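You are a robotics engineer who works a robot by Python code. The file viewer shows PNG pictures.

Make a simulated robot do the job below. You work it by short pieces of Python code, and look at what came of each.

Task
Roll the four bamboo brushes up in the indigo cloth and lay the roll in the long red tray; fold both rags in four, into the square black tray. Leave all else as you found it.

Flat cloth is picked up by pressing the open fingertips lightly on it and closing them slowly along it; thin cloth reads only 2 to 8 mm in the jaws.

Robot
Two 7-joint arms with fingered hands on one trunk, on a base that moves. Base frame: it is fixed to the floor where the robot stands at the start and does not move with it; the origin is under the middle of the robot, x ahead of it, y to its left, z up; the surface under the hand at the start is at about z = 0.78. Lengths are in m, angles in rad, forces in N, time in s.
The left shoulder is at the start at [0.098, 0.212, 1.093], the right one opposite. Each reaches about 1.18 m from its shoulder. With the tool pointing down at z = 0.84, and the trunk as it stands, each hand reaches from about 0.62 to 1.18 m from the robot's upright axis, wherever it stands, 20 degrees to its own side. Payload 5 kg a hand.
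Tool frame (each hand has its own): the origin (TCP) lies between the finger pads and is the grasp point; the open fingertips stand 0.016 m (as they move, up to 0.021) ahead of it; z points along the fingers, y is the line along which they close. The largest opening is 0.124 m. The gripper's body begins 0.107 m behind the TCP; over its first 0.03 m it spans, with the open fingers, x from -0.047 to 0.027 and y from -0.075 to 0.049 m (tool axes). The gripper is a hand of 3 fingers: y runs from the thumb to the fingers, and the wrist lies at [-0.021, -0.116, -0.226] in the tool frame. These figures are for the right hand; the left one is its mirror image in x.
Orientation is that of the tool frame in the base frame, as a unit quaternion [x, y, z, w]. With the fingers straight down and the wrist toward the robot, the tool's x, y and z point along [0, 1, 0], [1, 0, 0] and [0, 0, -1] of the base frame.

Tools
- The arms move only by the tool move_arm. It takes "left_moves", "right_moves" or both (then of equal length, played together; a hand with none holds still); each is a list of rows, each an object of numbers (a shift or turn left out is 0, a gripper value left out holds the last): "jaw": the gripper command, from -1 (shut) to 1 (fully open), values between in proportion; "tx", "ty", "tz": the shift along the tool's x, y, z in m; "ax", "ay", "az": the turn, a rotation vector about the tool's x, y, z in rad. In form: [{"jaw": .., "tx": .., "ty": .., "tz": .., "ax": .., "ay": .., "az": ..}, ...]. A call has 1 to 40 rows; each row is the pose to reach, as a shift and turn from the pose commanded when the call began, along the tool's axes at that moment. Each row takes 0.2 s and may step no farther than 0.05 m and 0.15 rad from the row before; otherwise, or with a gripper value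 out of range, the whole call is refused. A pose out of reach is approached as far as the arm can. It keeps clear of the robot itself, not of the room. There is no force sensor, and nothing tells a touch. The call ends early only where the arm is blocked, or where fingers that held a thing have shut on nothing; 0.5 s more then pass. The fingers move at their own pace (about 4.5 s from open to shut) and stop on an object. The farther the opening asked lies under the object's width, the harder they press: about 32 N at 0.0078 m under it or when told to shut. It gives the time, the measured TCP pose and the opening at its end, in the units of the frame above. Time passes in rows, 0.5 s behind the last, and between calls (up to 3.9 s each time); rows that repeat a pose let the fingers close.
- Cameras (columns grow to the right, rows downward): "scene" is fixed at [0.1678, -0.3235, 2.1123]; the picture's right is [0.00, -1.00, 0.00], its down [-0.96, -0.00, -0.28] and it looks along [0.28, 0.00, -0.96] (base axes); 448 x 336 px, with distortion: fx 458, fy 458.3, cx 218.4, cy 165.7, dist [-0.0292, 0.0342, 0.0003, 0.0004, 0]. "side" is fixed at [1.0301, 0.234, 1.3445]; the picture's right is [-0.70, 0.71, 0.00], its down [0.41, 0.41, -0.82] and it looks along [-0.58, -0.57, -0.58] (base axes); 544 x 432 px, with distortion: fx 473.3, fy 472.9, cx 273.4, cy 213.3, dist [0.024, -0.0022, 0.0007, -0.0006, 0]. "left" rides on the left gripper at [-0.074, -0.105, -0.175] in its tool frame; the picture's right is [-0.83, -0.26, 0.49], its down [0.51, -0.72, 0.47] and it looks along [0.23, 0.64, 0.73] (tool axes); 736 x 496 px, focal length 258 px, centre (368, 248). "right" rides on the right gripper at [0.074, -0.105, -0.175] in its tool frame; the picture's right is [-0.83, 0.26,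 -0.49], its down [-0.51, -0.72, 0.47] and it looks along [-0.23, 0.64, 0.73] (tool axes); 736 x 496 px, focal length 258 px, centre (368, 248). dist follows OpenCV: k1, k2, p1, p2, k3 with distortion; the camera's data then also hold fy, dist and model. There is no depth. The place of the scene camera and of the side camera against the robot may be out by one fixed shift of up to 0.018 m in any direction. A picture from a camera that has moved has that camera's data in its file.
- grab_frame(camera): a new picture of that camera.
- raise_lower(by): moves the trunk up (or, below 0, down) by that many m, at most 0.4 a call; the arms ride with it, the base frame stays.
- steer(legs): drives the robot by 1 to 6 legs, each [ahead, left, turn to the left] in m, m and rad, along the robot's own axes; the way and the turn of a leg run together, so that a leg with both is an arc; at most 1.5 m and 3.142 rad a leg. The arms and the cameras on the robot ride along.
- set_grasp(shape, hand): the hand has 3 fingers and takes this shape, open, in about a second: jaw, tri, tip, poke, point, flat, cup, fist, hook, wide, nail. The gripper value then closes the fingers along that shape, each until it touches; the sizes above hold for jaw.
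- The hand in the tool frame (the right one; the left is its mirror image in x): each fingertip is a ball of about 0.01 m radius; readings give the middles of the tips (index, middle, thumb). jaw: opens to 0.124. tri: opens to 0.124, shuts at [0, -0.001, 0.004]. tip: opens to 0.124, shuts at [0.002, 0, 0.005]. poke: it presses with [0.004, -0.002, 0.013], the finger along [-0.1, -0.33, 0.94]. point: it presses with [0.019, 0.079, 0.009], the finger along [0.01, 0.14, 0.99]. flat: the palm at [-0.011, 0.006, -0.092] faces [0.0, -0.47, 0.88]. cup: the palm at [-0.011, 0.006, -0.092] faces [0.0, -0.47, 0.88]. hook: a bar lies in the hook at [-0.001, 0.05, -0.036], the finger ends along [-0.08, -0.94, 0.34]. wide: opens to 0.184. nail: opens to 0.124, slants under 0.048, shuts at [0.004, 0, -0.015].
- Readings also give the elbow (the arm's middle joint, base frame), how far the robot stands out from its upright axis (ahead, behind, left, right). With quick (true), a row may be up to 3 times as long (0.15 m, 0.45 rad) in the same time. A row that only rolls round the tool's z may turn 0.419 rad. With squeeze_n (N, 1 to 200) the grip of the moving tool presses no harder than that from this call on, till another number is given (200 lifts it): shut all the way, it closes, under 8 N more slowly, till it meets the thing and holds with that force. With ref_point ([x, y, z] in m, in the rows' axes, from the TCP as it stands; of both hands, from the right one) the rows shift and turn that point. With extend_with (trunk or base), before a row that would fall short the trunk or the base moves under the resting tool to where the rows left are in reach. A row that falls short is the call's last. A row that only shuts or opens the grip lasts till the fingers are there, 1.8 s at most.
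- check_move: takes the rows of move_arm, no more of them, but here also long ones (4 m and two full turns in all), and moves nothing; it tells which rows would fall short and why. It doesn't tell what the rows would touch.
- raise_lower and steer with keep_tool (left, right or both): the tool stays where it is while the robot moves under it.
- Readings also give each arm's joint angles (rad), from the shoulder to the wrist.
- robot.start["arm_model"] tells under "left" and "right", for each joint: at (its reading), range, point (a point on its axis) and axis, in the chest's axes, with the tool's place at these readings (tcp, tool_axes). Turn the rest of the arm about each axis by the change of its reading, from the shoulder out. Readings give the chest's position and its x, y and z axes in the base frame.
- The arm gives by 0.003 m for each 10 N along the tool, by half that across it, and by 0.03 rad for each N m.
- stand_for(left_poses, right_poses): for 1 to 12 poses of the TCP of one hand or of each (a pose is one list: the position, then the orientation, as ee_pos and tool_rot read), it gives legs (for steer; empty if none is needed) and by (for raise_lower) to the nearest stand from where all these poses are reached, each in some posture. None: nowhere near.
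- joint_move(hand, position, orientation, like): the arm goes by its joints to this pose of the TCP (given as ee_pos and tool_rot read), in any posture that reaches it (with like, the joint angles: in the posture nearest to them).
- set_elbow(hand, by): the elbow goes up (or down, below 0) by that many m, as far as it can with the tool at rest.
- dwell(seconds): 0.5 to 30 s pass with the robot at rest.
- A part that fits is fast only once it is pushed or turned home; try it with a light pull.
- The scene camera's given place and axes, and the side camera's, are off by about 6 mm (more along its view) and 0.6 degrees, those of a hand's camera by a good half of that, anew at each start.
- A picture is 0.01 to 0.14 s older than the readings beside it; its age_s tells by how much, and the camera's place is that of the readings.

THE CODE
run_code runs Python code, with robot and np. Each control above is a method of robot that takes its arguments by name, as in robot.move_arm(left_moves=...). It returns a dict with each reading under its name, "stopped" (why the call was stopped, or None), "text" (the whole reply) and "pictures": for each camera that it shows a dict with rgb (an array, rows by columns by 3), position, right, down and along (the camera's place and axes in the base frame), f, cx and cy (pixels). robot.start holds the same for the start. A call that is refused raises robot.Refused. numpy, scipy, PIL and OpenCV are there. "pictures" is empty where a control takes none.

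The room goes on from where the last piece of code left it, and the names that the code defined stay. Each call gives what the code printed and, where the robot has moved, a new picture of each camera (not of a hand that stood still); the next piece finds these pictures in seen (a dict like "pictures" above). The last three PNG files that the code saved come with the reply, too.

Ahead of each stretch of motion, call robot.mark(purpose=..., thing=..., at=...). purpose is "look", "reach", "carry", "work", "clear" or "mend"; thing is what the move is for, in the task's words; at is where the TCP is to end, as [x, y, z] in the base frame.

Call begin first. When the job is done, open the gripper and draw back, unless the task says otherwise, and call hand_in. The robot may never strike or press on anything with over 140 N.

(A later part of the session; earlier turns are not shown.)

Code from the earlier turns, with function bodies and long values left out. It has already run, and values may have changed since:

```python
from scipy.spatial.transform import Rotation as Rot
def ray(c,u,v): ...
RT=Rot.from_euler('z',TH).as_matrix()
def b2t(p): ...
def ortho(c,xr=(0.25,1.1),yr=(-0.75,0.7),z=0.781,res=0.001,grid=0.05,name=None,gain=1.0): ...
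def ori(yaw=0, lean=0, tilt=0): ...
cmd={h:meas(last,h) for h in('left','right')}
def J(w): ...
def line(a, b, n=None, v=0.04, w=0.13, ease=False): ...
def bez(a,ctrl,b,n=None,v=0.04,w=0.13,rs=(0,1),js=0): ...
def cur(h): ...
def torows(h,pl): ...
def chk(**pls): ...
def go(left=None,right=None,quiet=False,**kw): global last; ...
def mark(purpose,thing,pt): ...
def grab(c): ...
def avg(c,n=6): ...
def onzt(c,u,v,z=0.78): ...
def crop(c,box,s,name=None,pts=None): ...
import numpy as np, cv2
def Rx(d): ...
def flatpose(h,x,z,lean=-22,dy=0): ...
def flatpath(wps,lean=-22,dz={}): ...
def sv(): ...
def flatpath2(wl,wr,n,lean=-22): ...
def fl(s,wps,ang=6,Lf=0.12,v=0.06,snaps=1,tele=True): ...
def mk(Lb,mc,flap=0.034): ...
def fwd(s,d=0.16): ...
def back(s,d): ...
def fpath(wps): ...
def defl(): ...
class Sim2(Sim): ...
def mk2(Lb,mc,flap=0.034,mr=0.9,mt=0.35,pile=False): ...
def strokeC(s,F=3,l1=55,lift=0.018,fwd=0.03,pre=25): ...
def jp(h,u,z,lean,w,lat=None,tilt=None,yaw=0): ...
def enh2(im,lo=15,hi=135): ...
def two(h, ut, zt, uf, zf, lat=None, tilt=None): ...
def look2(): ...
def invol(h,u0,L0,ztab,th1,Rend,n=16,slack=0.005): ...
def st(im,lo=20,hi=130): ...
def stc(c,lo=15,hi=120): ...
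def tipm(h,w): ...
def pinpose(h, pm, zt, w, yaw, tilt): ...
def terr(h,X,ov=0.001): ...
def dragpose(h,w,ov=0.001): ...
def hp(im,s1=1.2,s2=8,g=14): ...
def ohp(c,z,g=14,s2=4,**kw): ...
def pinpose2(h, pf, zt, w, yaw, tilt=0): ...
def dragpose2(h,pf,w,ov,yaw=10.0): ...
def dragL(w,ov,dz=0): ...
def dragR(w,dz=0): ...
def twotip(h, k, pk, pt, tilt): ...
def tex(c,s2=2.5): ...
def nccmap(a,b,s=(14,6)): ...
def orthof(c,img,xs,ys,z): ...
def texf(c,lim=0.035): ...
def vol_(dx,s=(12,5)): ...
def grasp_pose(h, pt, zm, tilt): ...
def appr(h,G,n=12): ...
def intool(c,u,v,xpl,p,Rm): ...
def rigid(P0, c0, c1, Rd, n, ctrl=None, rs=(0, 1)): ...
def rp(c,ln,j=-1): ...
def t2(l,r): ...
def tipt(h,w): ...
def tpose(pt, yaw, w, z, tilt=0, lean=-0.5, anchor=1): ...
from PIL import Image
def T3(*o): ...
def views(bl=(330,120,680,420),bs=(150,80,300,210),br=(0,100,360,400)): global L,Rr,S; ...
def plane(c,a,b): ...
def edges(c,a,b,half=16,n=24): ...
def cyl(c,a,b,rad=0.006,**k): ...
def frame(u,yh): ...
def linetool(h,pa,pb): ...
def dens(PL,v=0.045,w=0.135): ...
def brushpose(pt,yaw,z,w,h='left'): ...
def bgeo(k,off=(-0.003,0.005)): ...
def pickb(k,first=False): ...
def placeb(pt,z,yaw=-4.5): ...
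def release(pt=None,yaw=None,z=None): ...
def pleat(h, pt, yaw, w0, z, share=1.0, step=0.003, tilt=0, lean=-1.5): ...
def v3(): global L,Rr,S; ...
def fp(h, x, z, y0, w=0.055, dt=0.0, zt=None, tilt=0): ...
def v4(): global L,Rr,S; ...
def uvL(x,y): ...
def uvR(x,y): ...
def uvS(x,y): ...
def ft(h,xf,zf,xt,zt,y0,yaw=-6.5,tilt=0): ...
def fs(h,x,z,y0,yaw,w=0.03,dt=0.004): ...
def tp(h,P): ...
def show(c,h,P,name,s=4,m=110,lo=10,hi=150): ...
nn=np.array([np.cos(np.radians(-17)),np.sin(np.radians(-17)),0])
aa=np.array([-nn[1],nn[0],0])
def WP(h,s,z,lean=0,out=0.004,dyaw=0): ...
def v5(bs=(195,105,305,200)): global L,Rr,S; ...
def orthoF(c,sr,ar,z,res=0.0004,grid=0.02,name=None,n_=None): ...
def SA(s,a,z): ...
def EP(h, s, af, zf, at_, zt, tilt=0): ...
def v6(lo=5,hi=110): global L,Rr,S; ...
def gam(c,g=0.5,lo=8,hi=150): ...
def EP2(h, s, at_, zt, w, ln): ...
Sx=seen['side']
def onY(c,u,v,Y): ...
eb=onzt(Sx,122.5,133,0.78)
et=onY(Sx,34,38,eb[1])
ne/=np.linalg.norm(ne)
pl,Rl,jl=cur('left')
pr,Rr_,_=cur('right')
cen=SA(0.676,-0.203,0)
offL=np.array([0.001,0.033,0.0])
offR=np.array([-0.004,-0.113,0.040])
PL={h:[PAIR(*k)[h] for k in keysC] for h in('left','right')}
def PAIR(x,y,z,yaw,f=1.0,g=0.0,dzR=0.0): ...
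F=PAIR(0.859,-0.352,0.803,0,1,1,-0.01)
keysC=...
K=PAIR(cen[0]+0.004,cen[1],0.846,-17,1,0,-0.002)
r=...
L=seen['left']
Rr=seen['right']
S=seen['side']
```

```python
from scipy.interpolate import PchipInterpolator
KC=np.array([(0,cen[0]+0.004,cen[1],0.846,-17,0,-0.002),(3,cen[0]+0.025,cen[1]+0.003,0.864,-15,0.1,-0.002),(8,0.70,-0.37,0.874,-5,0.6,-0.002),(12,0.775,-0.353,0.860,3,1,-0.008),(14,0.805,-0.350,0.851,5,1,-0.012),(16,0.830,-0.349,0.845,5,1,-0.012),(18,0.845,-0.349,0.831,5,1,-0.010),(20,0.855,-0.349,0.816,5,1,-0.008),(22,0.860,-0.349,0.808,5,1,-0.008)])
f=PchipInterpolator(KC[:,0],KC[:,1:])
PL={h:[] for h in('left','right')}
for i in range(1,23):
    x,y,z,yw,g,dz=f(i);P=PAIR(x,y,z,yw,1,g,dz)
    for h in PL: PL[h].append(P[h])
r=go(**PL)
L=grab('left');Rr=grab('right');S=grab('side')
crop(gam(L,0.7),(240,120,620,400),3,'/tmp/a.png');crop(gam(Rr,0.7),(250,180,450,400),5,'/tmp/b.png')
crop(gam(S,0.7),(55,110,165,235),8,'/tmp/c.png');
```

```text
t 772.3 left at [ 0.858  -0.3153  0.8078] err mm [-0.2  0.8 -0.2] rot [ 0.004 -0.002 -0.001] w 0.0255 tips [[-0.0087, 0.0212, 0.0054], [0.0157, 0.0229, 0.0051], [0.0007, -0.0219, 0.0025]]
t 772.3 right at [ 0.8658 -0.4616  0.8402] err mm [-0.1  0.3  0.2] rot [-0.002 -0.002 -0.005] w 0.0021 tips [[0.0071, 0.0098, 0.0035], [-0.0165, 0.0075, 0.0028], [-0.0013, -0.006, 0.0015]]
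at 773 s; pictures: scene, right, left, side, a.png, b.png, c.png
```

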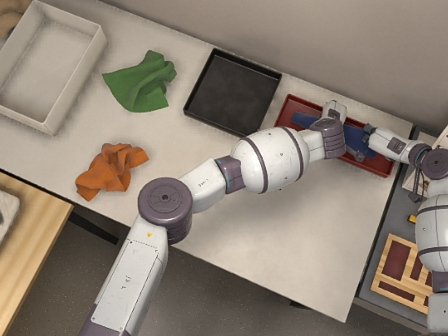

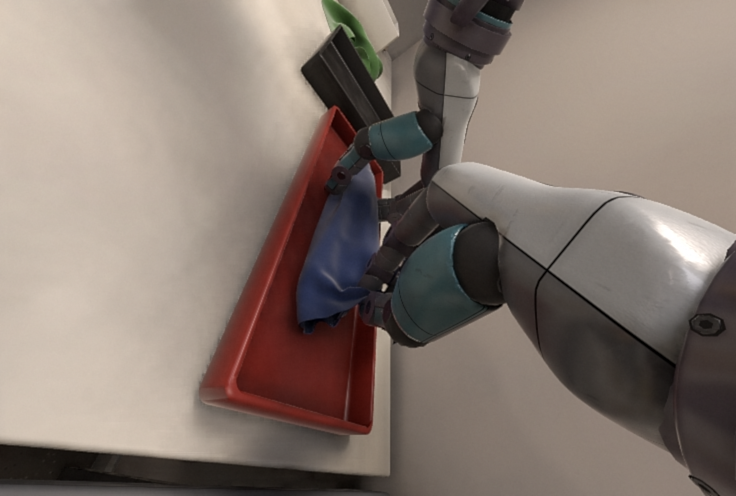

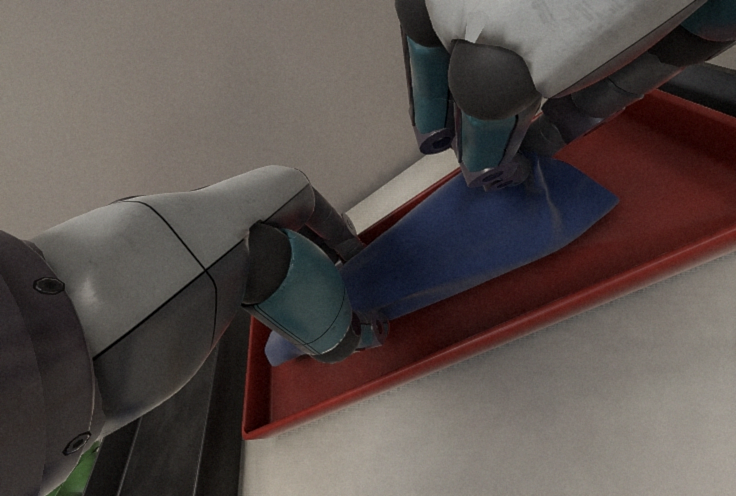

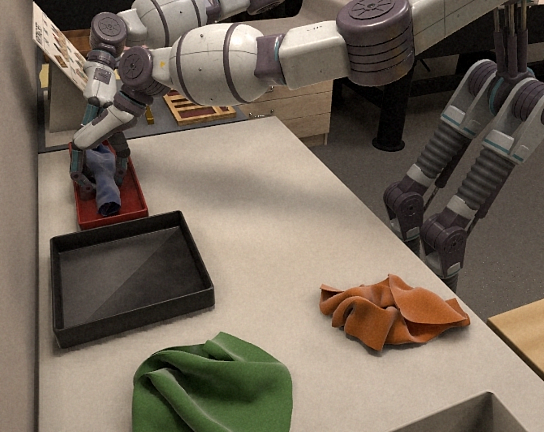

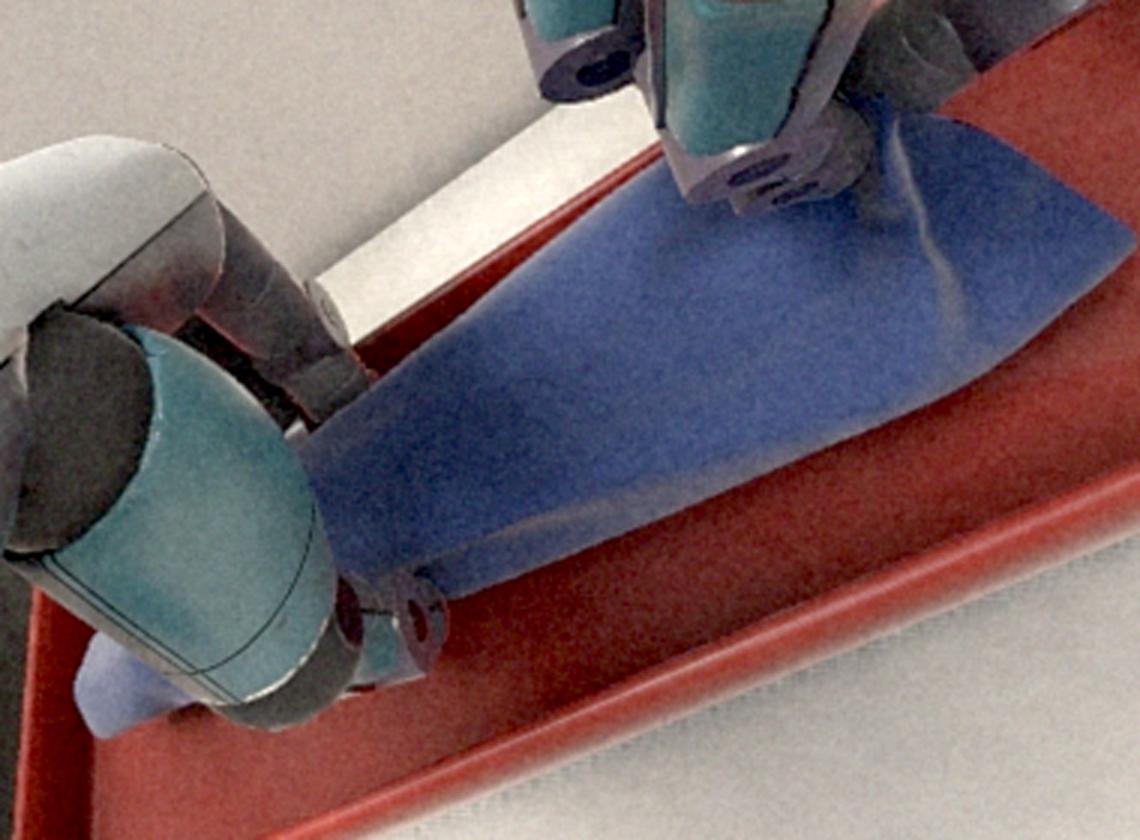

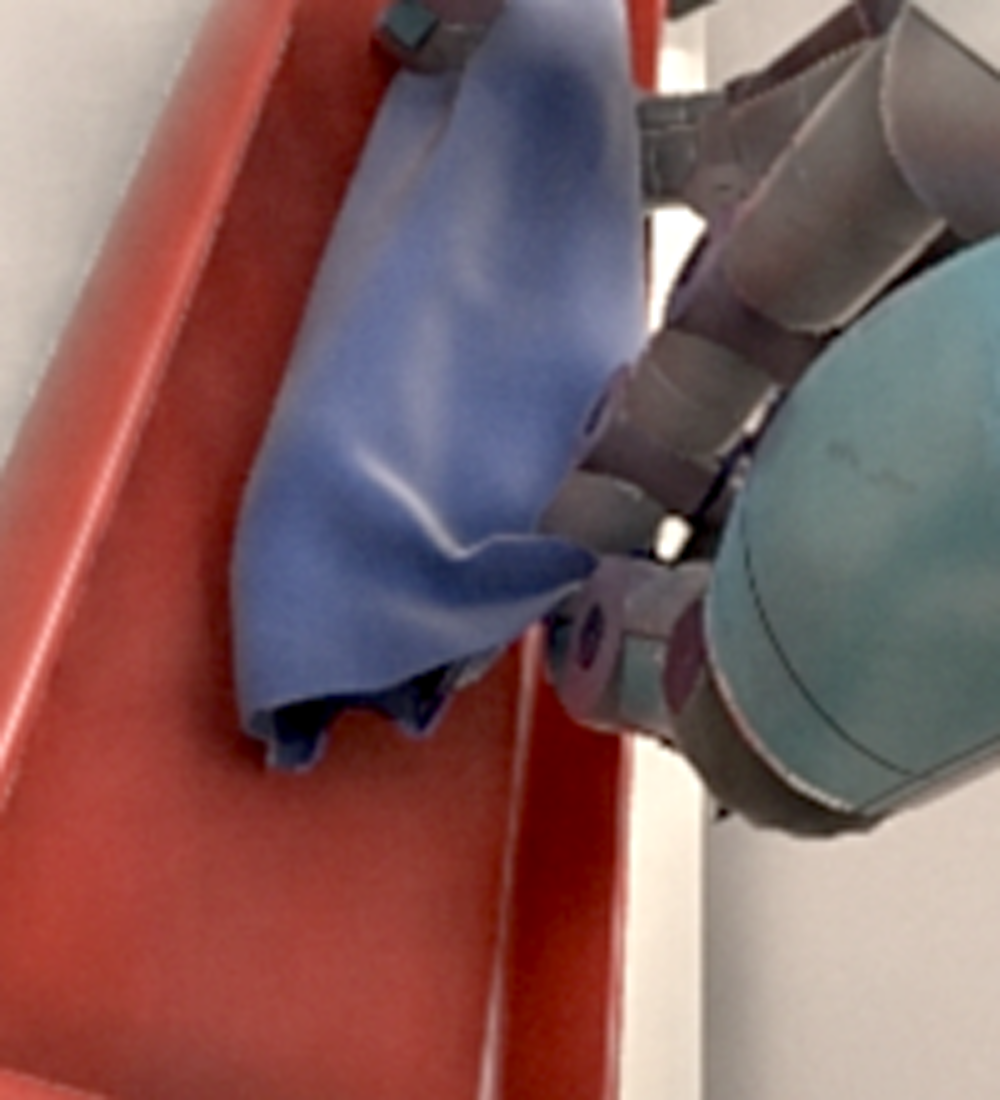

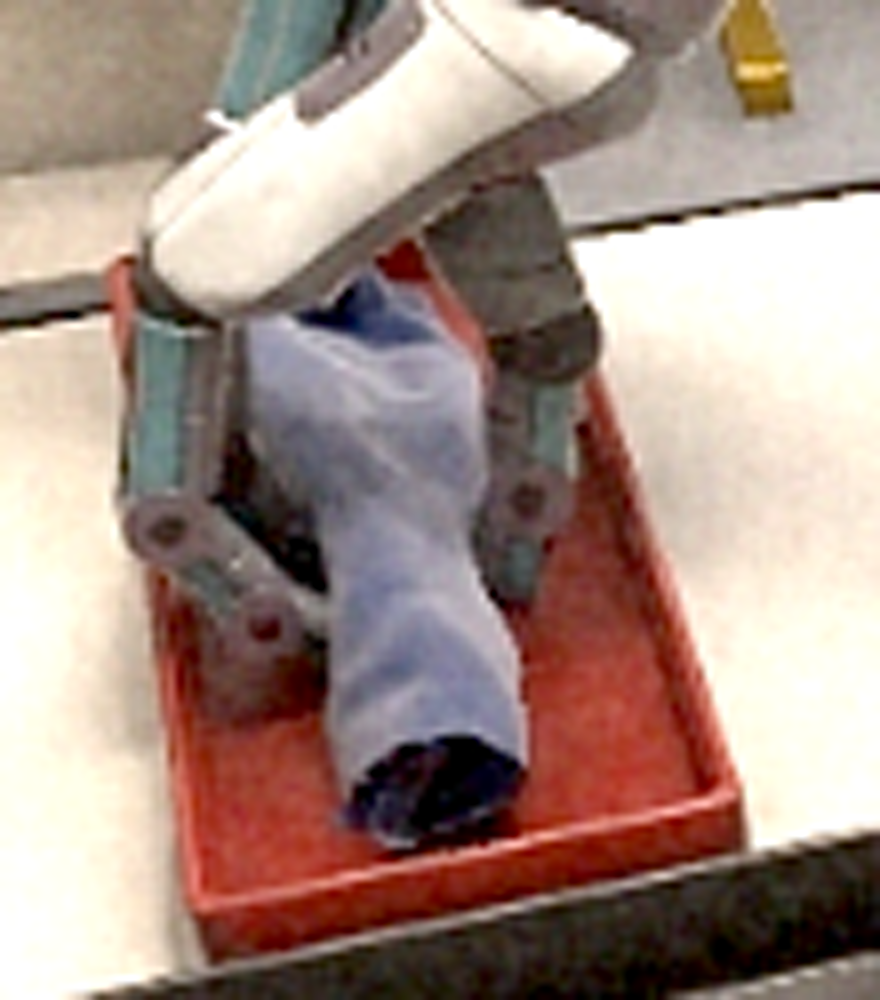

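```python
pl,Rl,jl_=cur('left');pr,Rr_,_=cur('right')
Lr=[(pl+[0,0,-0.002],Rl,jl_),(pl+[0,0,-0.003],Rl,jl_),(pl+[0,0,-0.003],Rl,jl_)]
Rr2=[(pr+[0.001,0,-0.007],Rr_,-1),(pr+[0.002,0,-0.013],Rr_,-1),(pr+[0.003,0,-0.018],Rr_,-1)]
p=Lr[-1][0]
Lr+=[(p,Rl,J(0.031)),(p,Rl,J(0.036)),(p+[-0.001,0,0],Rl,J(0.041)),(p+[-0.001,0,0.001],Rl,J(0.046)),(p+[-0.001,0,0.004],Rl,J(0.051)),(p+[-0.001,0,0.010],Rl,J(0.056)),(p+[-0.001,0,0.020],Rl,J(0.060)),(p+[-0.001,0,0.035],Rl,J(0.060)),(p+[-0.003,0.004,0.055],Rl,J(0.060))]
q=Rr2[-1][0]
Rr2+=[Rr2[-1]]*6+[(q,Rr_,J(0.016)),(q+[0,-0.003,0],Rr_,J(0.021)),(q+[0,-0.007,0],Rr_,J(0.026))]
Lr+=[(p+[-0.010,0.012,0.075],Rl,J(0.06)),(p+[-0.025,0.028,0.090],Rl,J(0.06)),(p+[-0.045,0.048,0.10],Rl,J(0.06)),(p+[-0.065,0.07,0.105],Rl,J(0.06)),(p+[-0.08,0.09,0.108],Rl,J(0.06))]
Rr2+=[(q+[0,-0.013,0.001],Rr_,J(0.031)),(q+[-0.001,-0.019,0.005],Rr_,J(0.034)),(q+[-0.004,-0.023,0.016],Rr_,J(0.034)),(q+[-0.014,-0.024,0.036],Rr_,J(0.034)),(q+[-0.035,-0.024,0.058],Rr_,J(0.034))]
mark('clear','roll',Lr[-1][0])
r=go(left=Lr,right=Rr2,squeeze_n=25)
L=avg('left',2);Rr=avg('right',2);S=avg('side',4);C=avg('scene',4)
crop(gam(Rr,0.7),(250,180,450,400),5,'/tmp/b.png')
crop(gam(S,0.7),(55,110,165,235),8,'/tmp/c.png')
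i1=ortho(gam(L,0.7),(0.78,0.95),(-0.58,-0.16),z=0.797,res=0.0005,grid=0.02);i2=ortho(gam(C,0.7),(0.78,0.95),(-0.58,-0.16),z=0.797,res=0.0005,grid=0.02)
Image.fromarray(np.vstack([i1,i2])).save('/tmp/a.png')
```

```text
t 778.8 left at [ 0.7773 -0.2259  0.9136] err mm [-0.8  0.1  0.6] rot [ 0.001  0.    -0.001] w 0.0582 tips [[-0.009, 0.0398, 0.0048], [0.0159, 0.0403, 0.0048], [0.0, -0.0405, 0.0044]]
t 778.8 right at [ 0.8332 -0.4859  0.8806] err mm [-0.7  0.1  0.6] rot [-0.001 -0.002  0.004] w 0.0325 tips [[0.0089, 0.0269, 0.0052], [-0.0154, 0.0268, 0.004], [0.0009, -0.0274, 0.0034]]
at 779 s; pictures: scene, right, left, side, b.png, c.png, a.png
```

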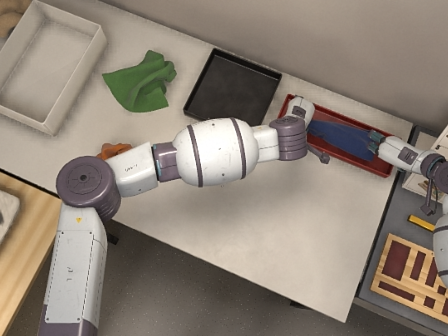

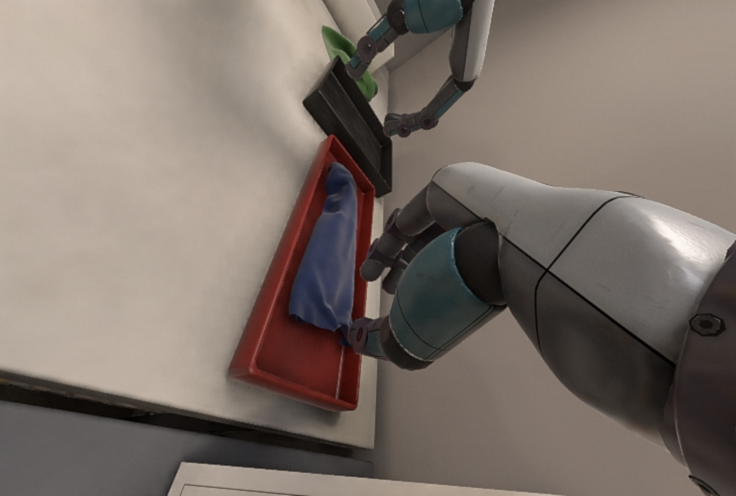

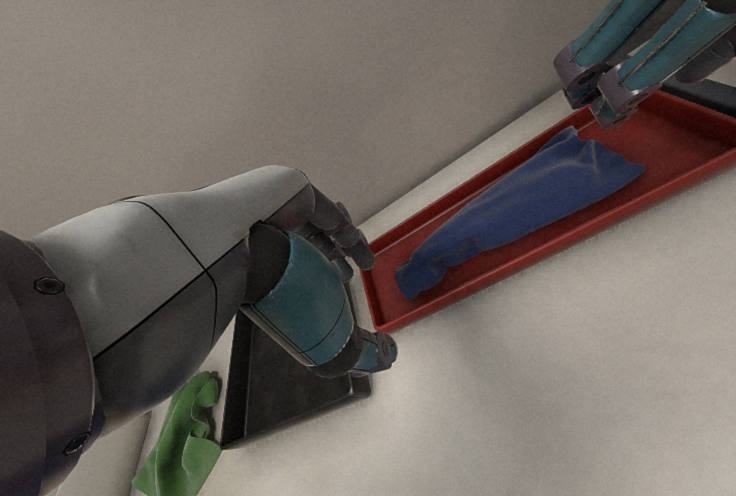

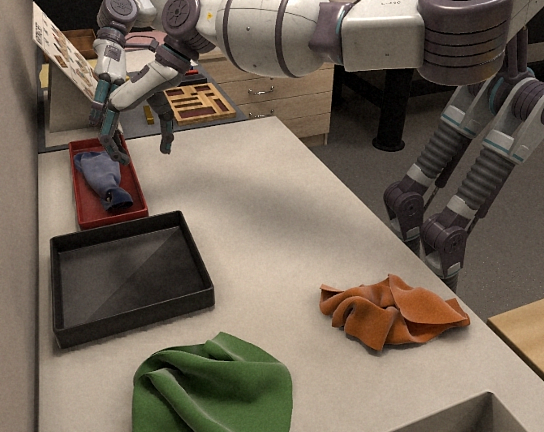

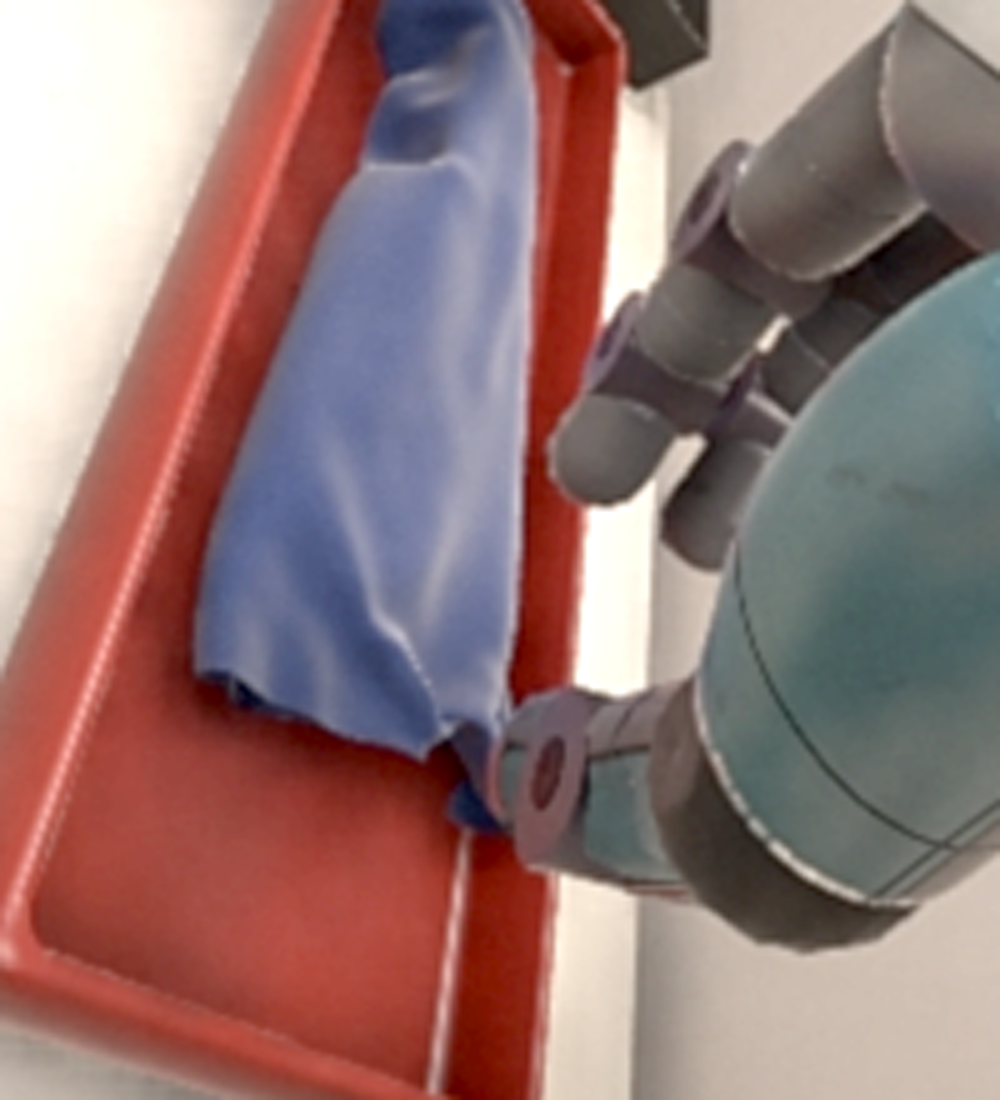

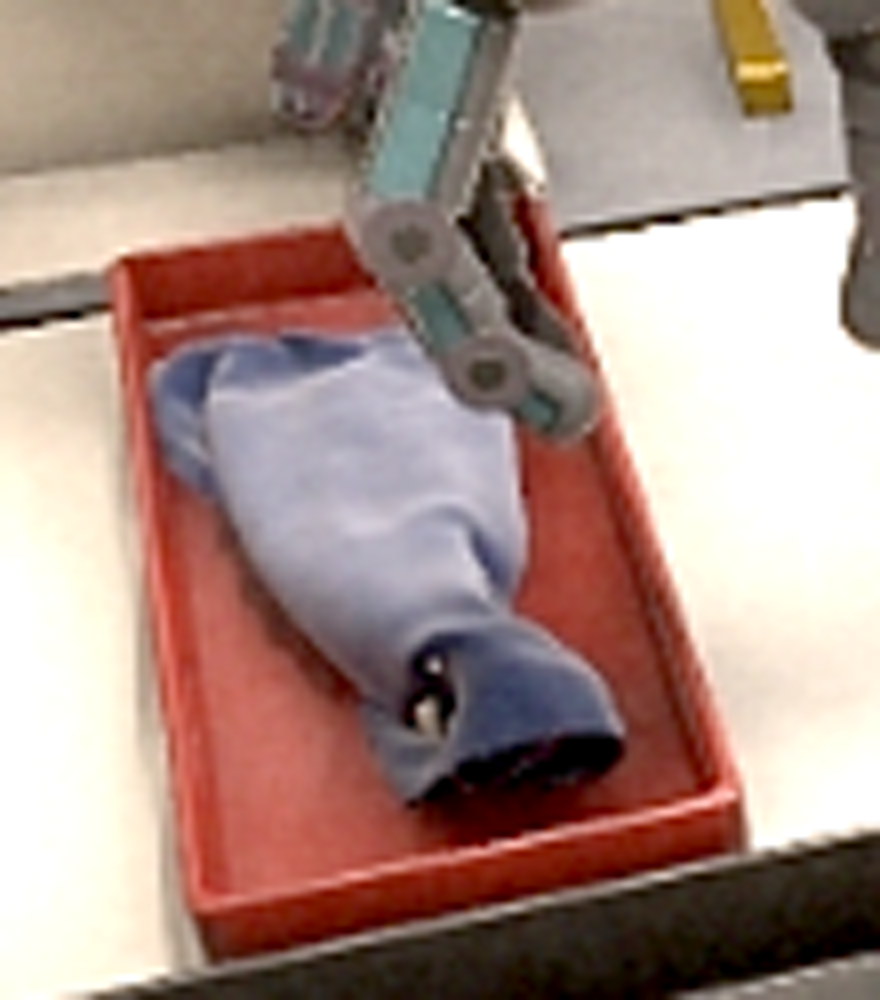

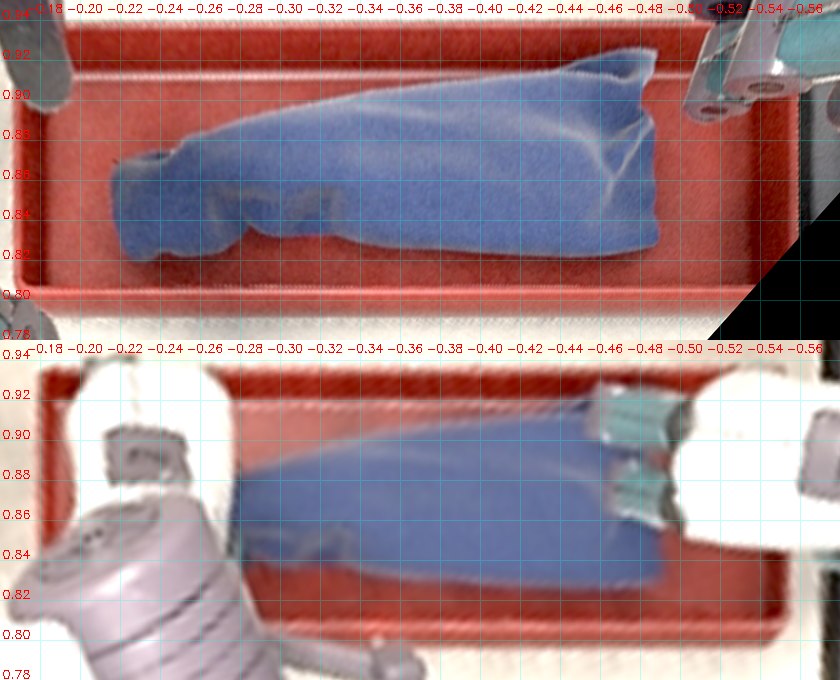

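```python
S=avg('side',16);L=avg('left',8);Rr=avg('right',6)
crop(gam(S,0.8,8,170),(90,175,145,220),20,'/tmp/a.png');crop(gam(L,0.8,8,120),(380,210,500,310),9,'/tmp/b.png');crop(gam(Rr,0.8,8,120),(300,150,380,240),11,'/tmp/c.png');
```

```text
at 779 s; pictures: a.png, b.png, c.png
```

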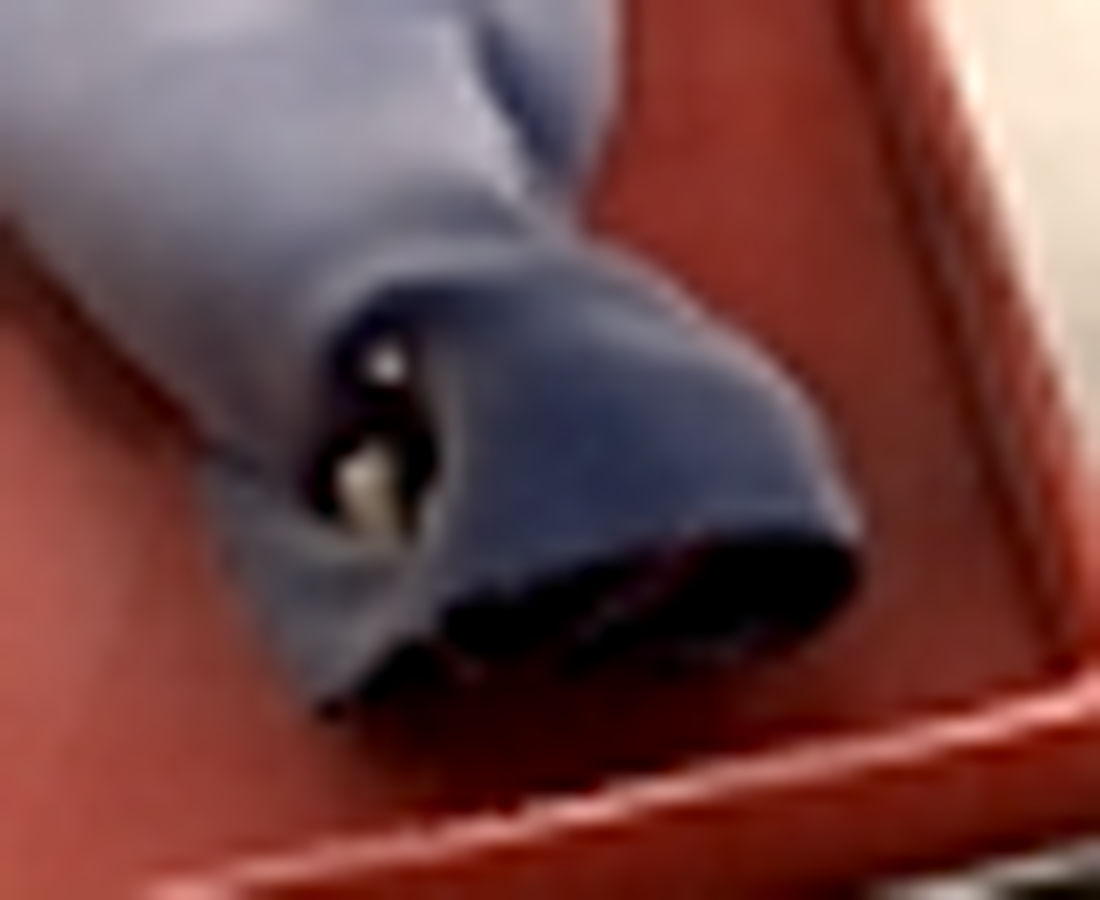

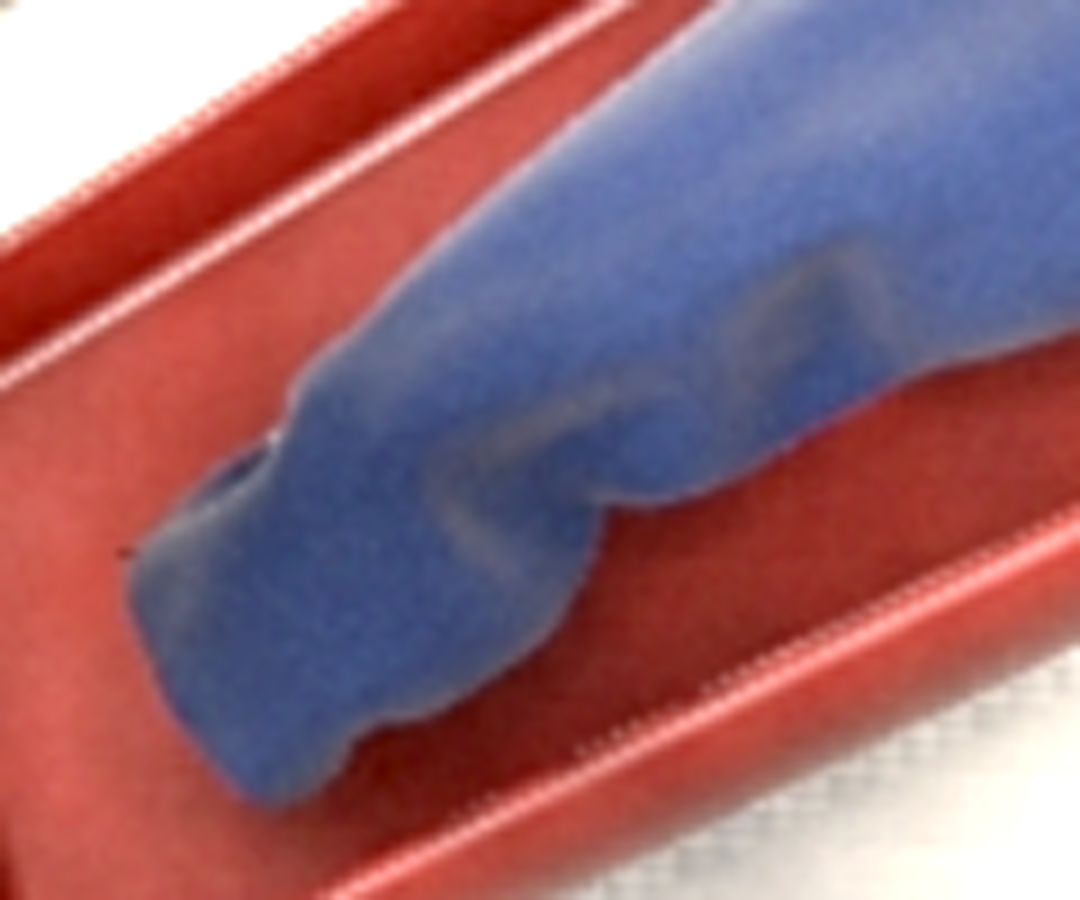

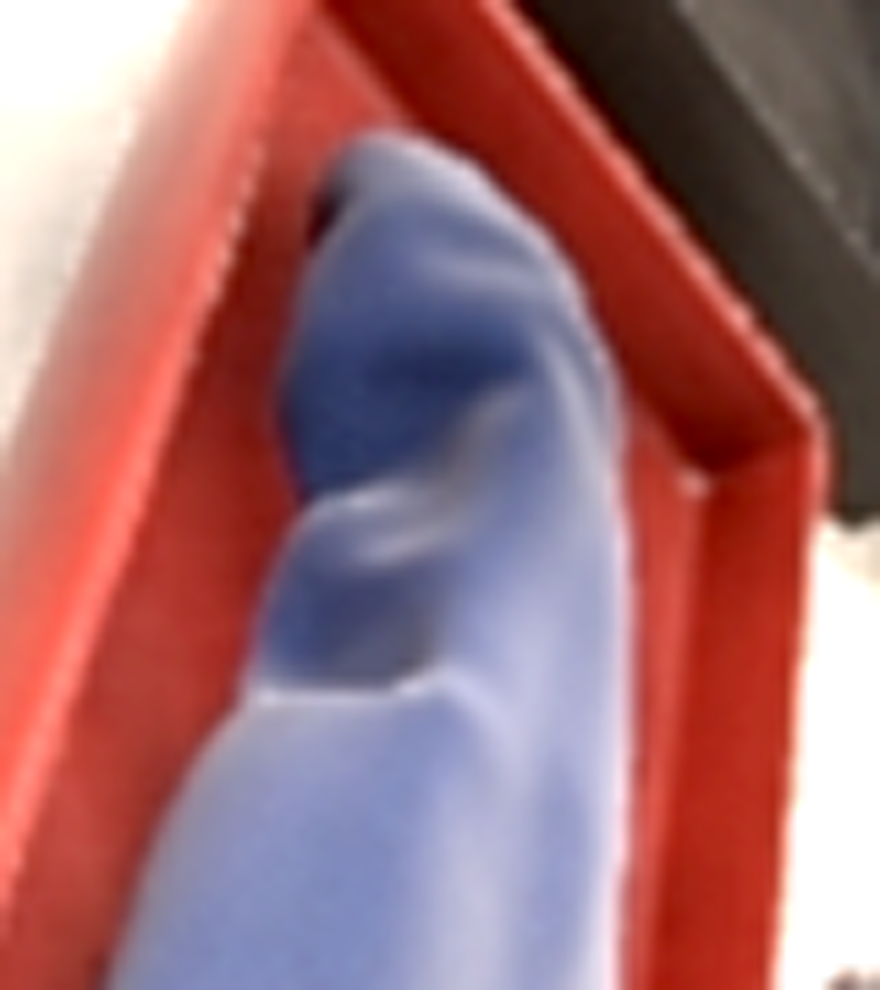

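```python
kw=dict(xr=(0.79,0.94),yr=(-0.56,-0.18),res=0.0004,grid=0.02)
i1=ortho(gam(S,0.9,8,170),z=0.80,**kw);i2=ortho(gam(Rr,0.9,8,130),z=0.80,**kw);i3=ortho(gam(L,1.2,20,110),z=0.803,**kw)
Image.fromarray(np.vstack([i1,i2,i3])).save('/tmp/a.png')
crop(gam(Rr,0.8,8,110),(280,270,370,355),12,'/tmp/b.png');crop(gam(L,0.9,8,110),(500,110,660,230),7,'/tmp/c.png')
for c in(L,Rr,S): print(b2t(c['position']).round(3))
```

```text
[ 0.674 -0.317  1.079]
[ 0.683 -0.597  0.989]
[0.85  0.628 1.344]
at 779 s; pictures: a.png, b.png, c.png
```

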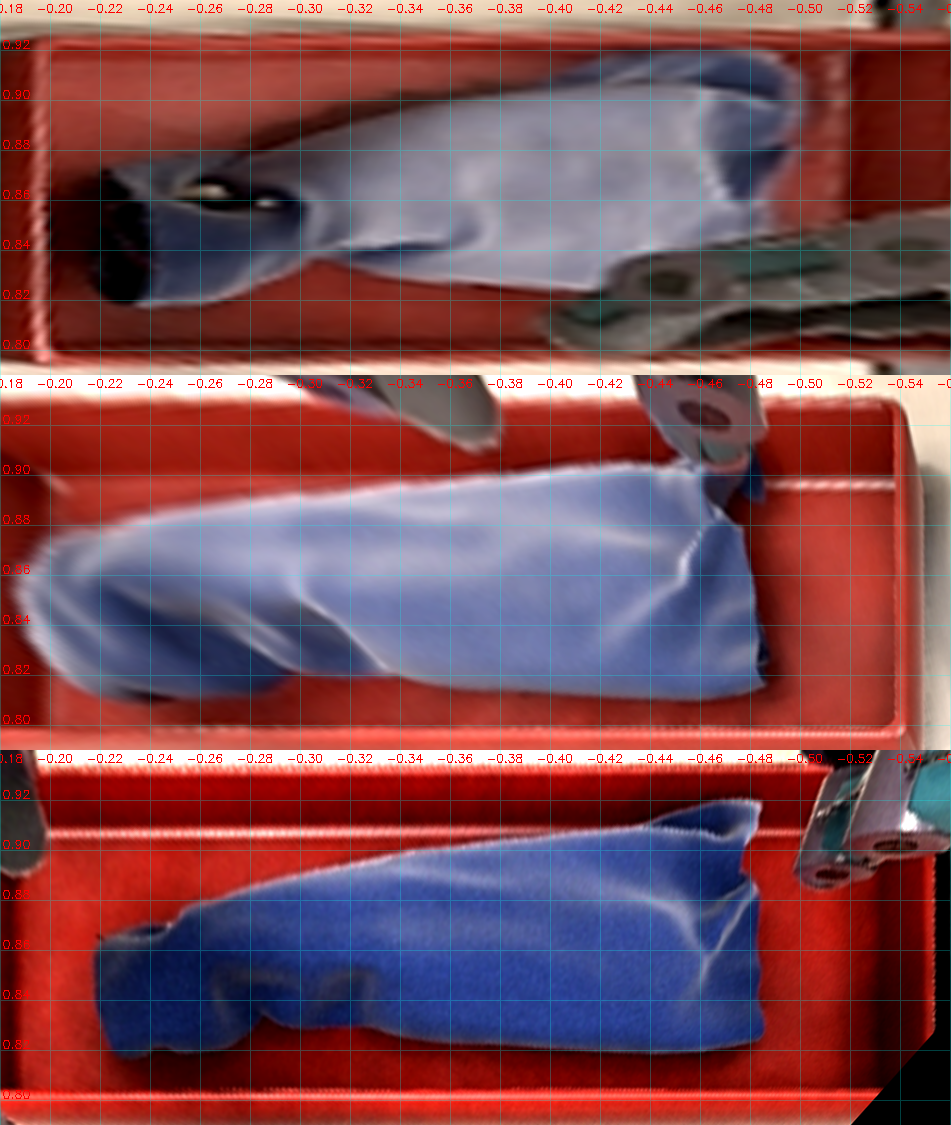

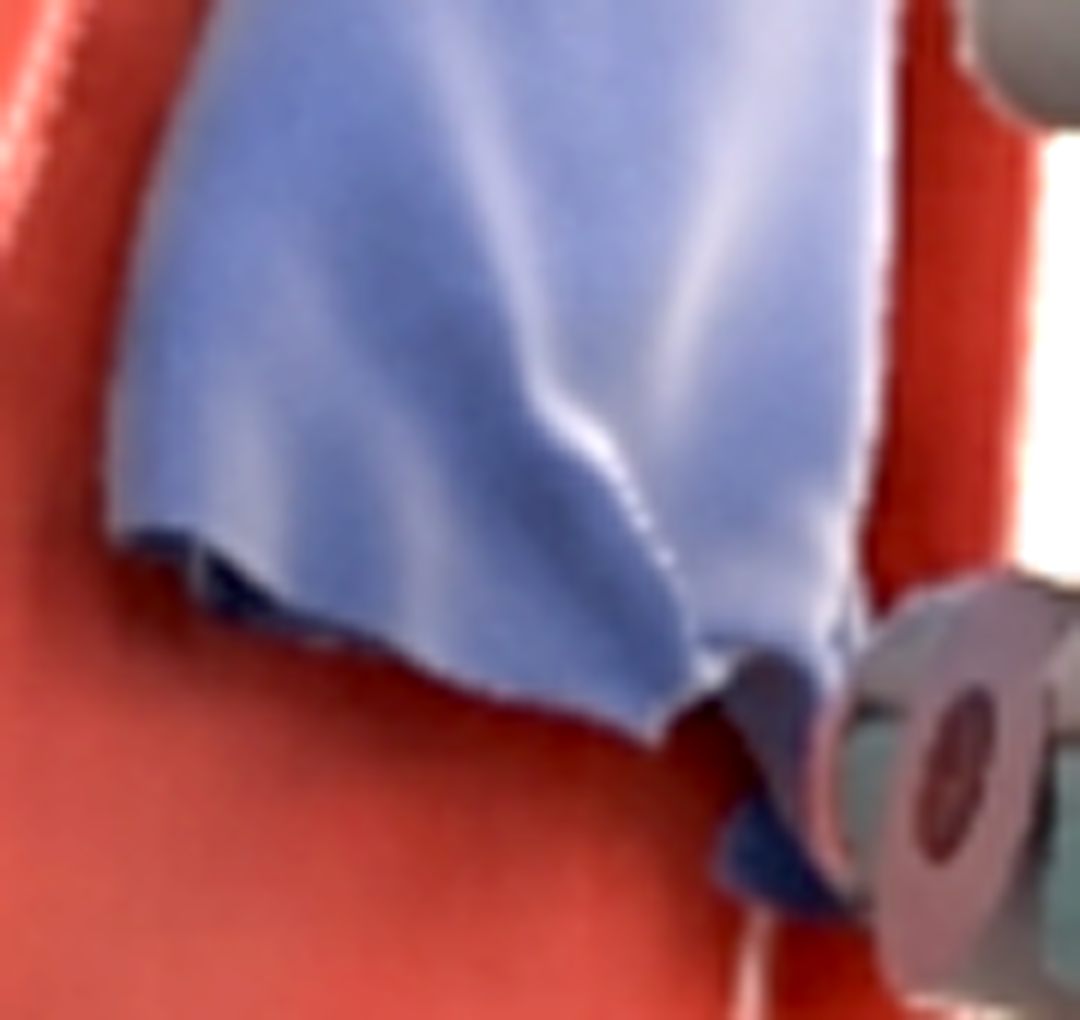

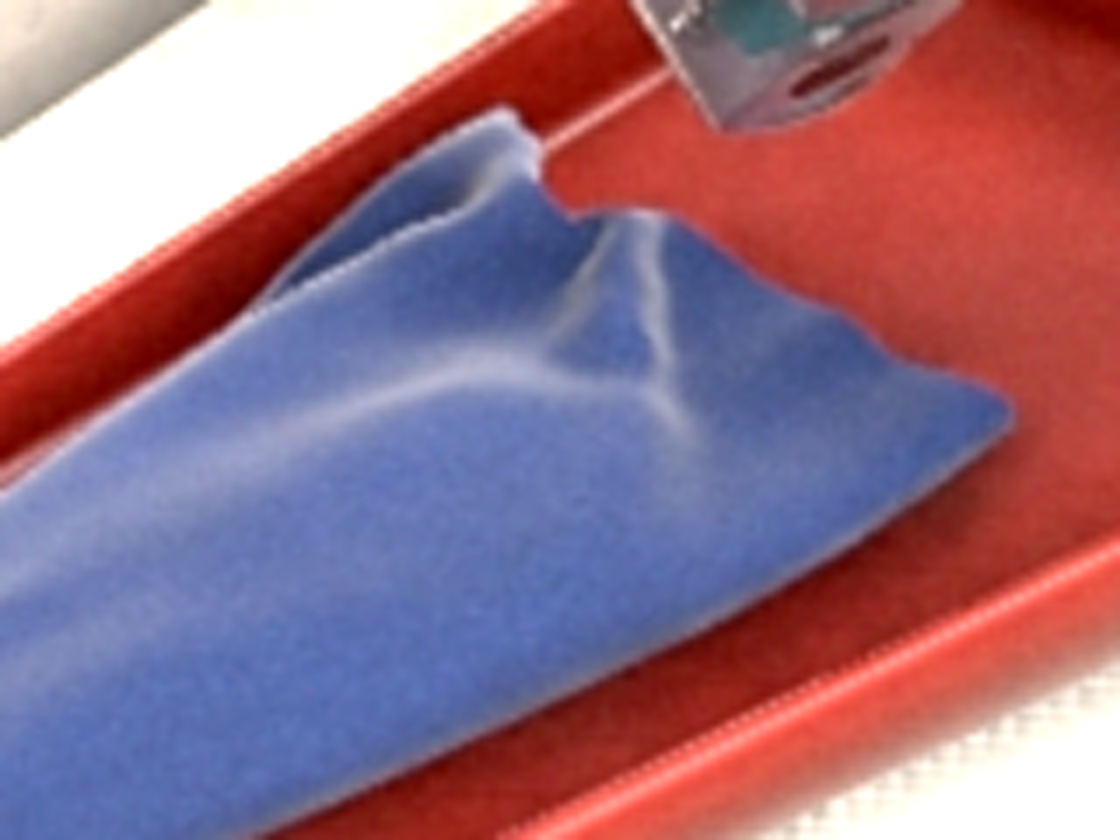

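```python
RC=ori(0,-2.5);wC=0.056
DC=(np.array([0.8555,-0.367,0.8035]),RC,J(wC))
HV=(DC[0]+[0,0,0.045],RC,J(wC))
RT1=(np.array([0.60,-0.56,0.95]),ori(25,-5),J(0.034))
a=cur('right');rr_=bez(a,[a[0]+[-0.08,0,0.05]],RT1,n=12)
a=cur('left');ll=[a]*2+bez(a,[np.array([0.85,-0.33,0.915]),HV[0]+[0,0,0.04]],HV,n=10)
chk(left=ll,right=rr_)
mark('mend','roll',DC[0])
r=go(left=ll,right=rr_)
L=avg('left',2);S=avg('side',3)
pts=tp('left',DC)-[0,0,0.0]
crop(gam(L,0.8,8,130),(260,150,620,420),3,'/tmp/a.png',pts)
ortho(gam(L,0.9,8,130),z=0.813,name='/tmp/b.png',**kw)
crop(gam(S,0.7),(55,110,165,235),8,'/tmp/c.png');
```

```text
CHECK every row is in reach
left fingertips at the last pose, as now bent (base frame): [[0.669, -0.703, 0.845], [0.679, -0.681, 0.845], [0.599, -0.663, 0.843]]
right fingertips at the last pose, as now bent (base frame): [[0.352, -0.744, 0.947], [0.353, -0.768, 0.947], [0.297, -0.754, 0.944]]
t 782.3 left at [ 0.8552 -0.3659  0.8488] err mm [-0.3  1.1  0.3] rot [-0.002  0.004  0.003] w 0.0558 tips [[-0.0078, 0.0374, 0.0055], [0.0165, 0.0379, 0.0045], [0.0003, -0.038, 0.0036]]
t 782.3 right at [ 0.6005 -0.5601  0.9497] err mm [ 0.5 -0.1 -0.3] rot [ 0.002 -0.004 -0.001] w 0.0325 tips [[0.0089, 0.0269, 0.0052], [-0.0154, 0.0268, 0.004], [0.0009, -0.0274, 0.0034]]
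at 782 s; pictures: scene, right, left, side, a.png, b.png, c.png
```

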